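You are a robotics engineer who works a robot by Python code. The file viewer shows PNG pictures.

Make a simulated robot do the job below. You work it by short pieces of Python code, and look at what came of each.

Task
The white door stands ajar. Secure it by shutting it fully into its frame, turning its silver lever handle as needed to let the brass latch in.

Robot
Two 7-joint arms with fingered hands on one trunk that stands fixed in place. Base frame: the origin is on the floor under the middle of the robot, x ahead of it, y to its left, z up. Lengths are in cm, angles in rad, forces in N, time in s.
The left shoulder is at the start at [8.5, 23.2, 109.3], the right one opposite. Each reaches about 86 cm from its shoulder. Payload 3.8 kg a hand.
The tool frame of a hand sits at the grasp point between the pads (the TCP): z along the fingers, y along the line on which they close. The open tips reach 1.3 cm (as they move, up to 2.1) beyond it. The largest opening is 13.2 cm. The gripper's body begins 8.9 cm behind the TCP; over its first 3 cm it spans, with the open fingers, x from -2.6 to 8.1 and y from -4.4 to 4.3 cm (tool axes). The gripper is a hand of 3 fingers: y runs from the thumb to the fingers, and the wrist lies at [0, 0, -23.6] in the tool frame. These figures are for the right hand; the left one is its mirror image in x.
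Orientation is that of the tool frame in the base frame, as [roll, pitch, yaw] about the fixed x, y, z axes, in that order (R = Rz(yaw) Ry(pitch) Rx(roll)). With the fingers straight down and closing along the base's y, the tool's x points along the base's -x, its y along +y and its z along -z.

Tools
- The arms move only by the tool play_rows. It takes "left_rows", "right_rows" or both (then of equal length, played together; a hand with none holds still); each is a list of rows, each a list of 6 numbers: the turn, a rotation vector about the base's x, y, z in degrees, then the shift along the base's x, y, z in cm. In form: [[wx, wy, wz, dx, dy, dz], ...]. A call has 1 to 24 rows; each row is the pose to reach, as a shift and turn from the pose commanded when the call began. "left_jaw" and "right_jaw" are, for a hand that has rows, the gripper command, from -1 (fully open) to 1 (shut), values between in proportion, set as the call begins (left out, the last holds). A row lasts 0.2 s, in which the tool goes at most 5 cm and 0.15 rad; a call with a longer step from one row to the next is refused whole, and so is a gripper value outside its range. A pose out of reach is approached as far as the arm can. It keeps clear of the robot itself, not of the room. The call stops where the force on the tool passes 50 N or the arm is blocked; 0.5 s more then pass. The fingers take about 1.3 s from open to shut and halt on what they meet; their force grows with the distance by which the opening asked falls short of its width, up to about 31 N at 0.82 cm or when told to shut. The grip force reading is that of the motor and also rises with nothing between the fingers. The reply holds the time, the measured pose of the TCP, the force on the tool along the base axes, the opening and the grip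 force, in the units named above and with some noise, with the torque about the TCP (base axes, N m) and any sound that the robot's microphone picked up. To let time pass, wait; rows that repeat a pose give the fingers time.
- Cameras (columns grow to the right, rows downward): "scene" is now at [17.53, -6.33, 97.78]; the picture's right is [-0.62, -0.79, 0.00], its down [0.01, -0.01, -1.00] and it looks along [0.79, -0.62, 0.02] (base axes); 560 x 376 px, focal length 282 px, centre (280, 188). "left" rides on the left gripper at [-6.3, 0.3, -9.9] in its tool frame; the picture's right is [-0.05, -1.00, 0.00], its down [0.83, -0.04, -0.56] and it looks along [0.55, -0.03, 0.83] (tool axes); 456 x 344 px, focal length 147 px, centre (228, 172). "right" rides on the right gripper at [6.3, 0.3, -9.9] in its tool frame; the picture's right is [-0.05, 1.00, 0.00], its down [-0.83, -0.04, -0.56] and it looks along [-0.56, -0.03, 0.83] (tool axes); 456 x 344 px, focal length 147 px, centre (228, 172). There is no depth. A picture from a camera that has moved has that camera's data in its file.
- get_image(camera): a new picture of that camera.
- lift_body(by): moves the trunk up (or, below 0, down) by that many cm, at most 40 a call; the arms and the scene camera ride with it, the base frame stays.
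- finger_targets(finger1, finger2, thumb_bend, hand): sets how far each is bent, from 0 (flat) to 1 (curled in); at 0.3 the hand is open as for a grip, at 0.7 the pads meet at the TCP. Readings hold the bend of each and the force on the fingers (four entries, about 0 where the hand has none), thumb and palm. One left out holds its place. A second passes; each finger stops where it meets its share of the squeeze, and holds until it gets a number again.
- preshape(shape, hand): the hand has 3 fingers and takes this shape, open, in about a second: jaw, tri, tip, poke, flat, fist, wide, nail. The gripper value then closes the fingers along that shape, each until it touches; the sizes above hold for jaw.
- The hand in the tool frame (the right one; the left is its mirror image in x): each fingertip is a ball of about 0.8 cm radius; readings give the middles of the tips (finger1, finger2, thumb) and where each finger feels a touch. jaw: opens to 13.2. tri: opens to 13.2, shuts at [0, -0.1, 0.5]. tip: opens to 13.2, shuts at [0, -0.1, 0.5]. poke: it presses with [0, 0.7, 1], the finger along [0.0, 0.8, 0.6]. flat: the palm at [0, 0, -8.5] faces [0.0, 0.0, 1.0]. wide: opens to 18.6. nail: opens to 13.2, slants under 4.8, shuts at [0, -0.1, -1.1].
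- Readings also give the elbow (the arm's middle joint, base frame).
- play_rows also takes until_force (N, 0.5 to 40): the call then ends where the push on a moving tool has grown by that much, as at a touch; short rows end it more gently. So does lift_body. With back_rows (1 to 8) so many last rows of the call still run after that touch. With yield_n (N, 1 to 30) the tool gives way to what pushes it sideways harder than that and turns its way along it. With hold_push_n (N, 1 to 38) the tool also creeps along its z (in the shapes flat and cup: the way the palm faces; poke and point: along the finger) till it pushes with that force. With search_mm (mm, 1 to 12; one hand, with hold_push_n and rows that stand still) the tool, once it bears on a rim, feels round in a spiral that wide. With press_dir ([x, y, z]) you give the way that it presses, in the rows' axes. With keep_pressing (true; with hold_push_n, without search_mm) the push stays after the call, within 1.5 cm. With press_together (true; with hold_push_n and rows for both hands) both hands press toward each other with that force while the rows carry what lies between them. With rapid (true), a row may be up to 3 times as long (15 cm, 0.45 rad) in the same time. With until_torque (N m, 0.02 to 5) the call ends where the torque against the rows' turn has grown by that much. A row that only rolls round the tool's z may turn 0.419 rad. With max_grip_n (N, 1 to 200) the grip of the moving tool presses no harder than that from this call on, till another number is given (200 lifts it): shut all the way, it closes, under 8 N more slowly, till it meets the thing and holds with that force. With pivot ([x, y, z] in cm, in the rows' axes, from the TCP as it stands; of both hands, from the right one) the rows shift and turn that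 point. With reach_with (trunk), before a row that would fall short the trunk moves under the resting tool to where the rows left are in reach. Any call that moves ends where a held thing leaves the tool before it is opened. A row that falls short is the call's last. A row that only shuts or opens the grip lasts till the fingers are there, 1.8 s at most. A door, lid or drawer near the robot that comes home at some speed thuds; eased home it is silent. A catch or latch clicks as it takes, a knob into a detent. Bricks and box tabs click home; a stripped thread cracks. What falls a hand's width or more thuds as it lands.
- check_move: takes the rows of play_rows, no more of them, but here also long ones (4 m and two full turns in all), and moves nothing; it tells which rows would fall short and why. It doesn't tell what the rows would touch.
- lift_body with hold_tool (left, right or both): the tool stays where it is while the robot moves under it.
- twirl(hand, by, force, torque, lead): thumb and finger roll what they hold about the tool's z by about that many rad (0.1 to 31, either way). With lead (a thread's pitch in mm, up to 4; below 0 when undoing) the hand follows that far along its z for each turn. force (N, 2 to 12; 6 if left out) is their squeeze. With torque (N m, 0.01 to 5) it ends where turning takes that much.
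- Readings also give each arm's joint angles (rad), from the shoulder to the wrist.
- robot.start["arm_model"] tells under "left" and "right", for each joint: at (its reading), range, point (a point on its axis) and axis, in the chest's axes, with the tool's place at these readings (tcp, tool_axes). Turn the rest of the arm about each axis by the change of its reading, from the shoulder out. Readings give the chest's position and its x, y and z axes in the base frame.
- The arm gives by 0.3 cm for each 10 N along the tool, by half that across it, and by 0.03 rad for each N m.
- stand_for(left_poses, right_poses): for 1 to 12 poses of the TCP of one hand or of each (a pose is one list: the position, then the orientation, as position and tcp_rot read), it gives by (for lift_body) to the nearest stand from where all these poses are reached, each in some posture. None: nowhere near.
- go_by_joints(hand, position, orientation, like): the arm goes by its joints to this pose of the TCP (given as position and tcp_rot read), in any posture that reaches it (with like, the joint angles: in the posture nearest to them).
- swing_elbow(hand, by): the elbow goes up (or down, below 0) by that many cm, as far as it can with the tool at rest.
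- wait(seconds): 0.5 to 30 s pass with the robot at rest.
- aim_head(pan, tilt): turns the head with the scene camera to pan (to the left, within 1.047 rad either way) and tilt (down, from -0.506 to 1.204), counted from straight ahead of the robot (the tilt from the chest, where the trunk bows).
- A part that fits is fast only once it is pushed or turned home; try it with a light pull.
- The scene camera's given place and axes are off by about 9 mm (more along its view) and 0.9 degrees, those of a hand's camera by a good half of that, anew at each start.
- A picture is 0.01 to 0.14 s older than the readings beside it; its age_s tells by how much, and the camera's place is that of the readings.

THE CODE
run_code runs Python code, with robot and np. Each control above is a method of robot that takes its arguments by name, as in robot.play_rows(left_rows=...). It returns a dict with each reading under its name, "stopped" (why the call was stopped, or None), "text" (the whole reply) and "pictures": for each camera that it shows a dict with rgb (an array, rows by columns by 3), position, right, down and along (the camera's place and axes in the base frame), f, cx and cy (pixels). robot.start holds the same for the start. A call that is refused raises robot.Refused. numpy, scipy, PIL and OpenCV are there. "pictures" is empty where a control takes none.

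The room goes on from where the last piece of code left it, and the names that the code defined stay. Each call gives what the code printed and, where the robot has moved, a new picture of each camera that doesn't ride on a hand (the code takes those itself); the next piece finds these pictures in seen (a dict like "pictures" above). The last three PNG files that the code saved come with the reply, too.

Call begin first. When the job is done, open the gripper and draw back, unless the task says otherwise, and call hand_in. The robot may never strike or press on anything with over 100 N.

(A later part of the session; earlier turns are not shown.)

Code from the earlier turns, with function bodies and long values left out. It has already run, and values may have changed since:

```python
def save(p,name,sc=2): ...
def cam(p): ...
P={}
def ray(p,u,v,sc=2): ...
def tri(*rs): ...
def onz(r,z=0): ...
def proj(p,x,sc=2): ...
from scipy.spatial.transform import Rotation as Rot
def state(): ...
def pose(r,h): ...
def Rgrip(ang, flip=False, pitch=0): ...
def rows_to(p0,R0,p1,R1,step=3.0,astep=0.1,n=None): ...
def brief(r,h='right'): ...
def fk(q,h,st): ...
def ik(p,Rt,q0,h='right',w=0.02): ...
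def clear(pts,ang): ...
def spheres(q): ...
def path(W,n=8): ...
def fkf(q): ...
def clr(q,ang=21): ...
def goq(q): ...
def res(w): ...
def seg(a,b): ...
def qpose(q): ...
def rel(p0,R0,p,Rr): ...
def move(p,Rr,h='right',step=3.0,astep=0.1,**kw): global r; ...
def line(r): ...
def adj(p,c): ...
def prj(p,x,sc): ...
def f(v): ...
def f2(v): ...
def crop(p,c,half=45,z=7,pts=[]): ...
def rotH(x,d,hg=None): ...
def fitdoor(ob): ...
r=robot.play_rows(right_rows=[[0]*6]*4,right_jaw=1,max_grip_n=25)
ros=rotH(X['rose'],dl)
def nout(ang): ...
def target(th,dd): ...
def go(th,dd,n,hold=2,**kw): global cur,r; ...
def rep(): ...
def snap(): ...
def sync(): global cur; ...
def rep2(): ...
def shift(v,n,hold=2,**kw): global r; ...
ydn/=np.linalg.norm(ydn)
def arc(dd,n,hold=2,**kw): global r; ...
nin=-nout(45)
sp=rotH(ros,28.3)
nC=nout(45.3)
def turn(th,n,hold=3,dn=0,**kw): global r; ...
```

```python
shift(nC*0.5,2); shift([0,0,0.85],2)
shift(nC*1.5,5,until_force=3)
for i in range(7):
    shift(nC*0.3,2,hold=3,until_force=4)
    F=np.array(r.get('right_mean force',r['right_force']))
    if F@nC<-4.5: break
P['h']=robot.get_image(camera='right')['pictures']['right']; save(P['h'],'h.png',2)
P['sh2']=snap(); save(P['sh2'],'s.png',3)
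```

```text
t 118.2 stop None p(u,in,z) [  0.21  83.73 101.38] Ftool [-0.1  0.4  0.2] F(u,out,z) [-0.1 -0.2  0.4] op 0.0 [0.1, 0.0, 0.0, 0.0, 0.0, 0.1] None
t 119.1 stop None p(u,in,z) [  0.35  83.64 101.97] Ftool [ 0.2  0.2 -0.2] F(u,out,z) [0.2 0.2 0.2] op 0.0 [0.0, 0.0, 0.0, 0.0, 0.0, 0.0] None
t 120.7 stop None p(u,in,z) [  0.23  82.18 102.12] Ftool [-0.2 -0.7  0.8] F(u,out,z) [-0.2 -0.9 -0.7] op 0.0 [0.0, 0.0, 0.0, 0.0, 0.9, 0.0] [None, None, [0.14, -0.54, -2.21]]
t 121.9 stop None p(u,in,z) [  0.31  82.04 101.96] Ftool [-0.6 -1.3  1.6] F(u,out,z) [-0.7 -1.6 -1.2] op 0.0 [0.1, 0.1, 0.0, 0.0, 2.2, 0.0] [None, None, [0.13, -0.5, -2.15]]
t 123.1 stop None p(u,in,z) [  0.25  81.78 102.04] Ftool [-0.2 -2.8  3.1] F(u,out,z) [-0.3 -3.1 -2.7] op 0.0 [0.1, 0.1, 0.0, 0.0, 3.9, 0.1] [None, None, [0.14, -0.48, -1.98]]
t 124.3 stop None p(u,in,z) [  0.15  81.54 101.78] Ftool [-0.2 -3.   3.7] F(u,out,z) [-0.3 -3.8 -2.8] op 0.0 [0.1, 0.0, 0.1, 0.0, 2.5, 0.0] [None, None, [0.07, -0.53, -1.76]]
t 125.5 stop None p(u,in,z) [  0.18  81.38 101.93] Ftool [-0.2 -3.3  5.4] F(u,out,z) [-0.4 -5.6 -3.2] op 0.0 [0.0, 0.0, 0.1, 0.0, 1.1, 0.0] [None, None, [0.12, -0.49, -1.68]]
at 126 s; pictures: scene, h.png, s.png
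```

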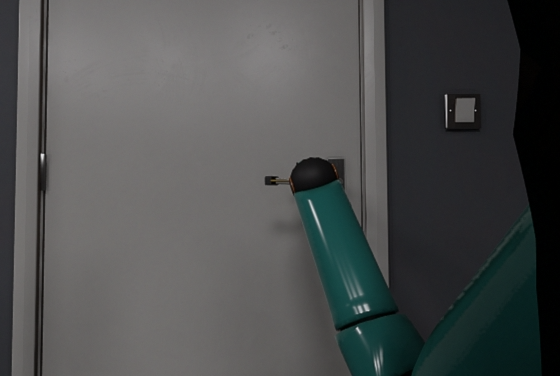

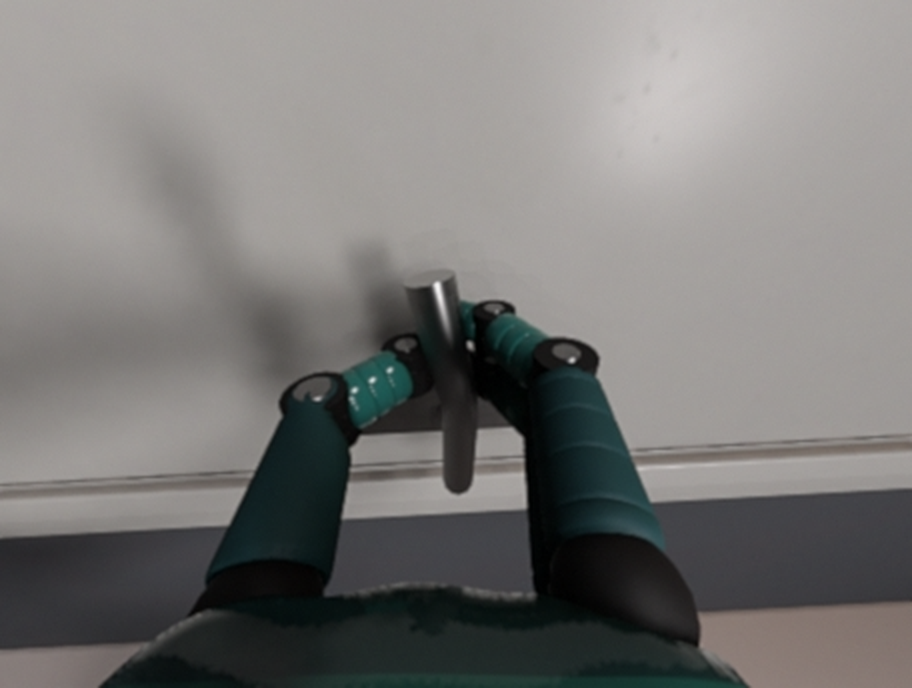

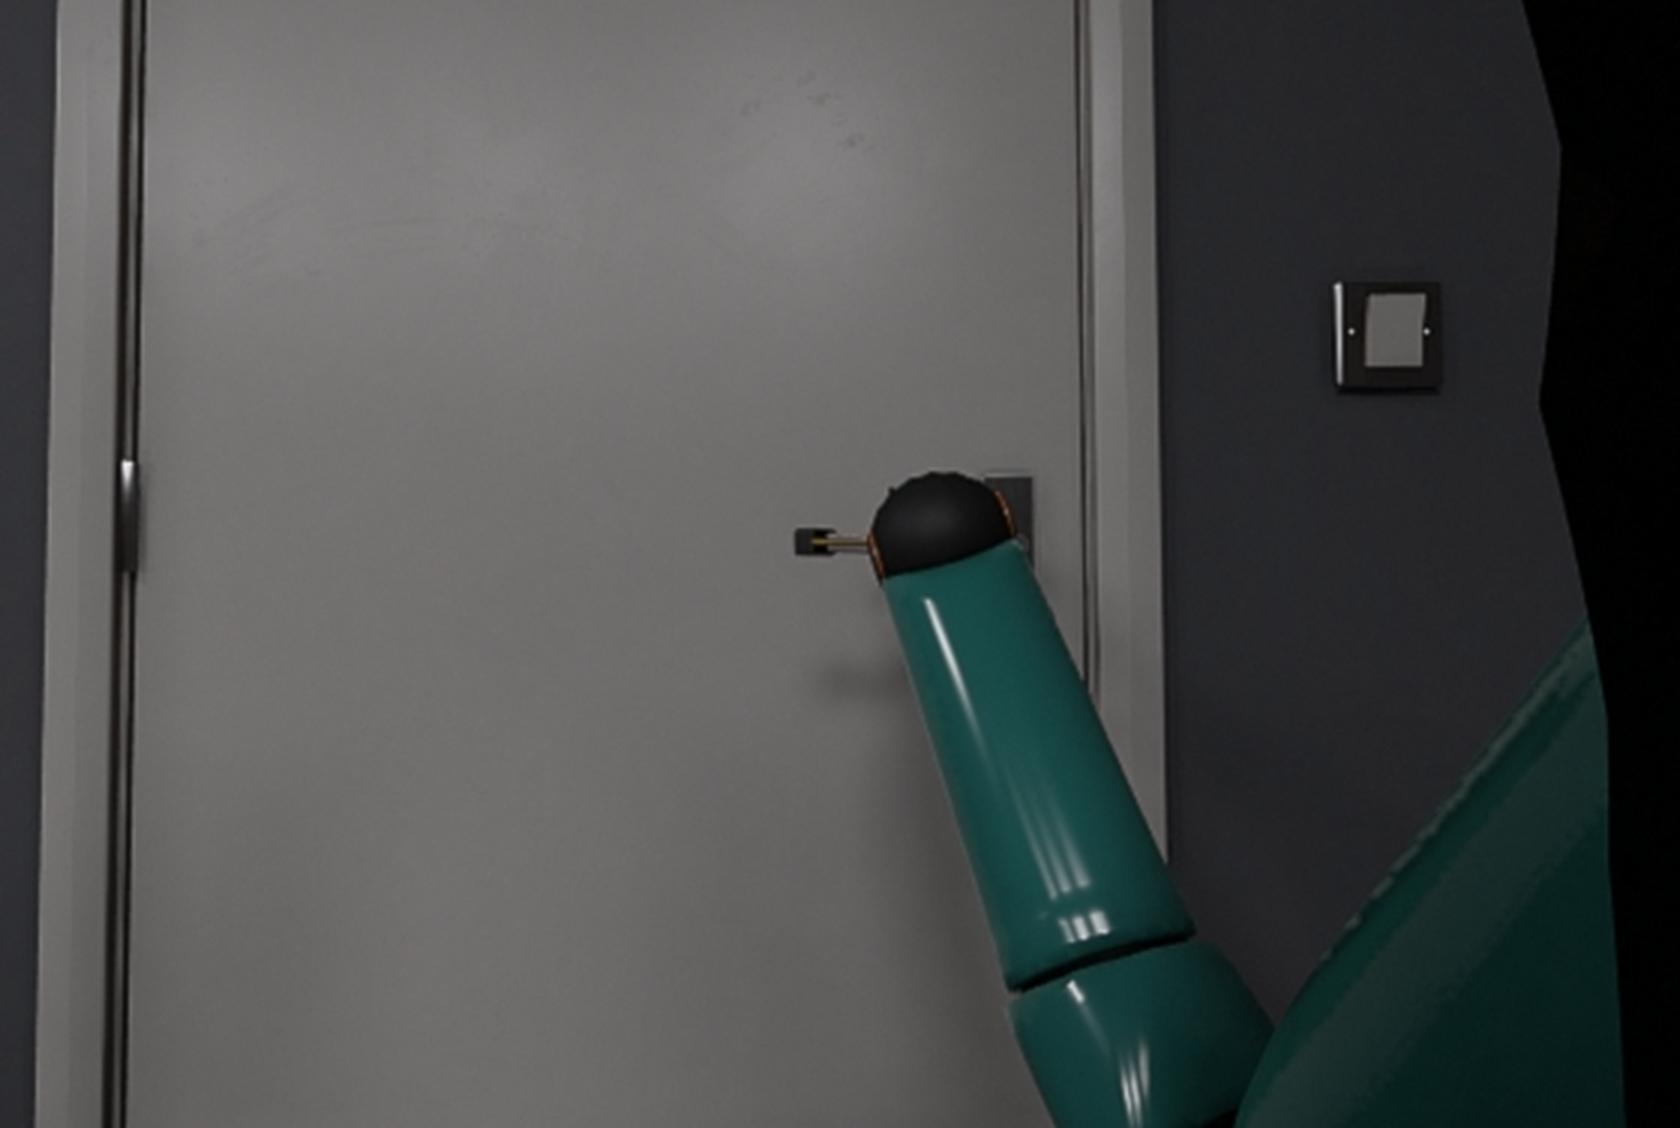

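```python
shift(-nC*2.0,6)
for i in range(8):
    shift(-nC*0.18,2,hold=3)
    F=np.array(r.get('right_mean force',r['right_force']))
    if F@nC>2.5: break
shift(nC*1.5,4)
r=robot.play_rows(right_rows=[[0]*6]*6,right_jaw=-0.4,max_grip_n=200); rep2()
shift(nC*7,7)
p0,R0=pose(r,'right')
tgt=p0+nC*4+np.array([0,0,-14])+np.array([.707,.707,0])*6
rows=rows_to(p0,R0,tgt,R0); print(robot.check_move(right_rows=rows)['text'])
P['h']=robot.get_image(camera='right')['pictures']['right']; save(P['h'],'h.png',2)
```

```text
t 127.2 stop None p(u,in,z) [  0.35  83.07 102.11] Ftool [ 0.2 -0.   0.3] F(u,out,z) [ 0.2 -0.3 -0. ] op 0.0 [0.0, 0.0, 0.0, 0.0, 0.1, 0.0] None
t 128.3 stop None p(u,in,z) [  0.23  83.23 102.  ] Ftool [-0.1 -0.1 -0.3] F(u,out,z) [-0.1  0.3 -0.1] op 0.0 [0.1, 0.1, 0.0, 0.1, 0.0, 0.0] None
t 129.4 stop None p(u,in,z) [  0.21  83.39 102.03] Ftool [-0.2  0.2 -0.3] F(u,out,z) [-0.1  0.3  0.2] op 0.0 [0.0, 0.0, 0.1, 0.1, 0.0, 0.0] None
t 130.5 stop None p(u,in,z) [  0.28  83.64 102.05] Ftool [-0.  -0.  -0.4] F(u,out,z) [-0.   0.4 -0. ] op 0.0 [0.0, 0.0, 0.0, 0.0, 0.0, 0.0] None
t 131.6 stop None p(u,in,z) [  0.33  83.69 101.95] Ftool [ 0.  -0.  -0.1] F(u,out,z) [ 0.   0.1 -0. ] op 0.0 [0.1, 0.0, 0.0, 0.1, 0.1, 0.1] None
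t 132.7 stop None p(u,in,z) [  0.17  83.92 102.18] Ftool [-0.  0.  0.] F(u,out,z) [-0. -0.  0.] op 0.0 [0.0, 0.1, 0.1, 0.0, 0.0, 0.0] None
t 133.8 stop None p(u,in,z) [  0.29  83.98 102.02] Ftool [-0.   0.1 -2.2] F(u,out,z) [0.1 2.2 0. ] op 0.0 [0.0, 0.0, 0.1, 0.0, 0.0, 0.0] None
t 134.9 stop None p(u,in,z) [  0.29  84.03 102.06] Ftool [-0.5  0.6 -4.4] F(u,out,z) [-0.4  4.4  0.5] op 0.0 [0.0, 0.0, 0.0, 0.0, 0.1, 0.0] None
t 136.2 stop None p(u,in,z) [  0.28  82.84 102.14] Ftool [-0.5 -0.2 -0.2] F(u,out,z) [-0.5  0.2 -0.2] op 0.0 [0.0, 0.0, 0.0, 0.0, 0.0, 0.0] None
t 138.6 stop None p(u,in,z) [  0.28  82.85 102.13] Ftool [ 0.  0. -0.] F(u,out,z) [0. 0. 0.] op 8.87 [0.1, 0.2, 0.1, 0.1, 0.1, 0.1] None
t 140.5 stop None p(u,in,z) [  0.22  75.82 102.07] Ftool [0.1 0.2 0.1] F(u,out,z) [ 0.1 -0.1  0.2] op 8.87 [0.1, 0.0, 0.0, 0.1, 0.0, 0.1] None
every row is in reach
right fingertips at the last pose, as now bent (base frame): [[56.3, -45.8, 93.5], [54.5, -47.4, 93.5], [55.6, -46.9, 82.6]]
at 141 s; pictures: scene, h.png
```

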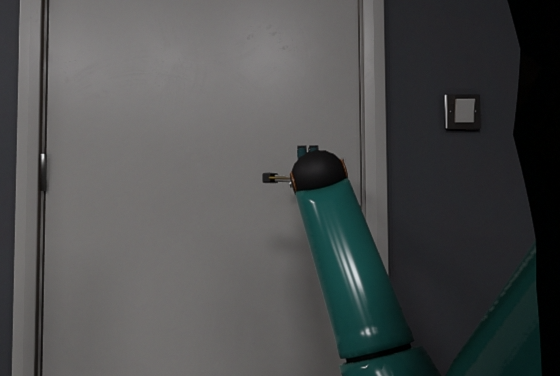

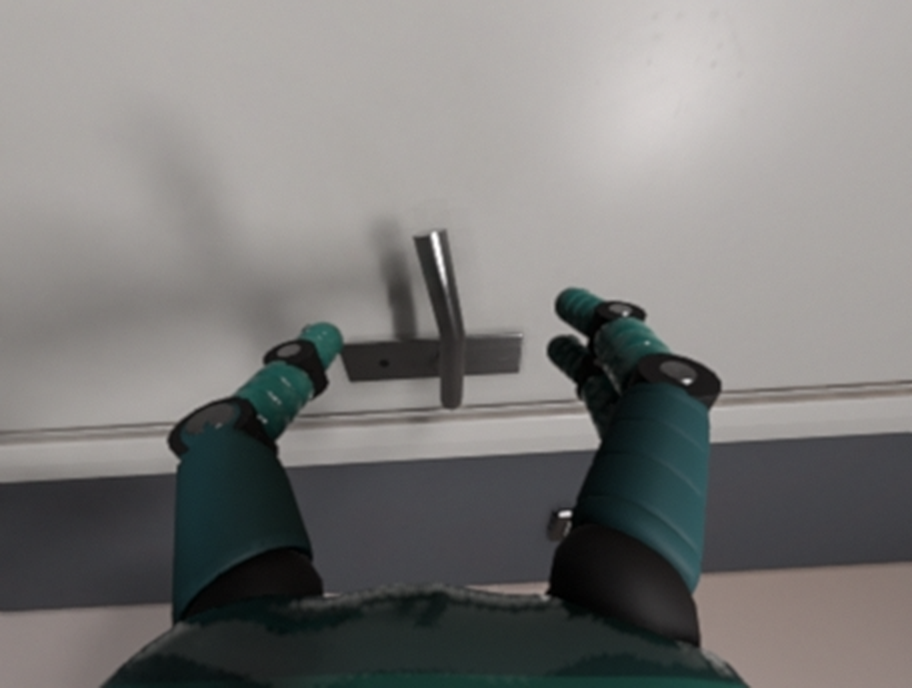

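```python
shift(nC*4,4,hold=0,right_jaw=-1)
p0,R0=pose(r,'right')
tgt=p0+nC*7+np.array([0,0,-17])+np.array([.707,.707,0])*4
rows=rows_to(p0,R0,tgt,R0); ck=robot.check_move(right_rows=rows)['text']; print(ck)
if ck.startswith('every'):
    r=robot.play_rows(right_rows=rows); rep2()
r=robot.wait(seconds=3); rep2(); print(r['right_elbow'],r['right_position'])
p=snap(); save(p,'s.png',3)
```

```text
t 141.7 stop None p(u,in,z) [  0.19  71.78 102.09] Ftool [-0.6 -1.  -0.6] F(u,out,z) [-0.6  0.6 -1. ] op 13.18 [0.1, 0.0, 0.1, 0.0, 0.1, 0.1] None
every row is in reach
right fingertips at the last pose, as now bent (base frame): [[49.9, -42.3, 92.5], [48.1, -43.9, 92.5], [49.2, -43.4, 77.6]]
t 143.6 stop None p(u,in,z) [ 4.38 64.66 84.94] Ftool [-0.6  0.7  0. ] F(u,out,z) [-0.6 -0.   0.7] op 13.18 [0.1, 0.1, 0.1, 0.1, 0.0, 0.0] None
t 146.6 stop None p(u,in,z) [ 4.39 64.66 84.94] Ftool [ 0.   0.1 -0. ] F(u,out,z) [0.  0.  0.1] op 13.18 [0.0, 0.0, 0.0, 0.0, 0.1, 0.1] None
[5.2, -18.82, 74.4] [48.83, -42.62, 84.94]
at 147 s; pictures: scene, s.png
```

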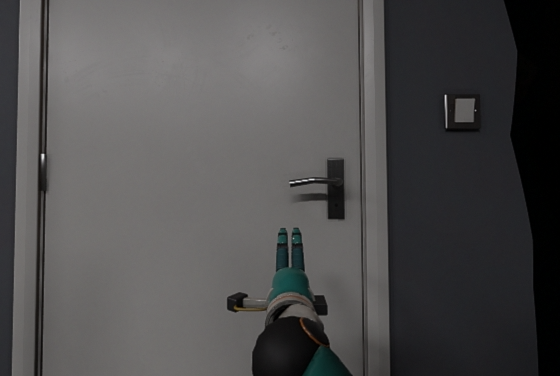

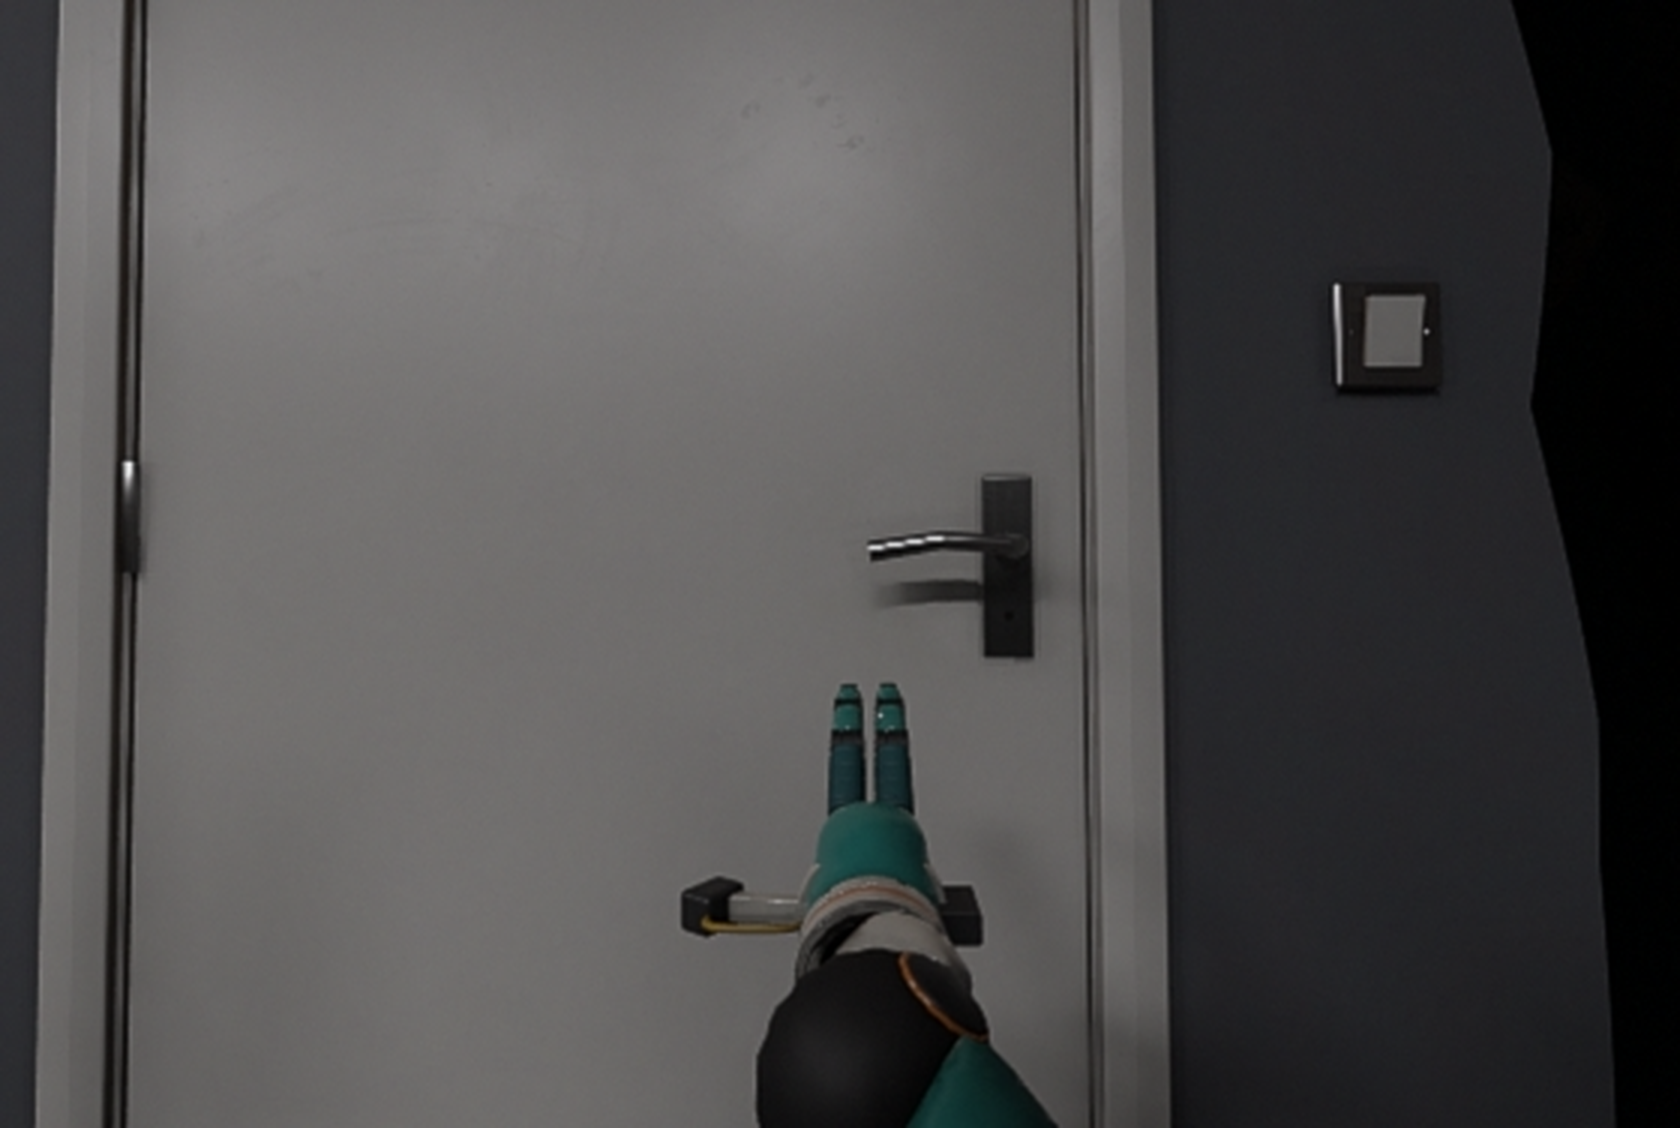

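Request:
hand_in()

```text
Handed in.
```

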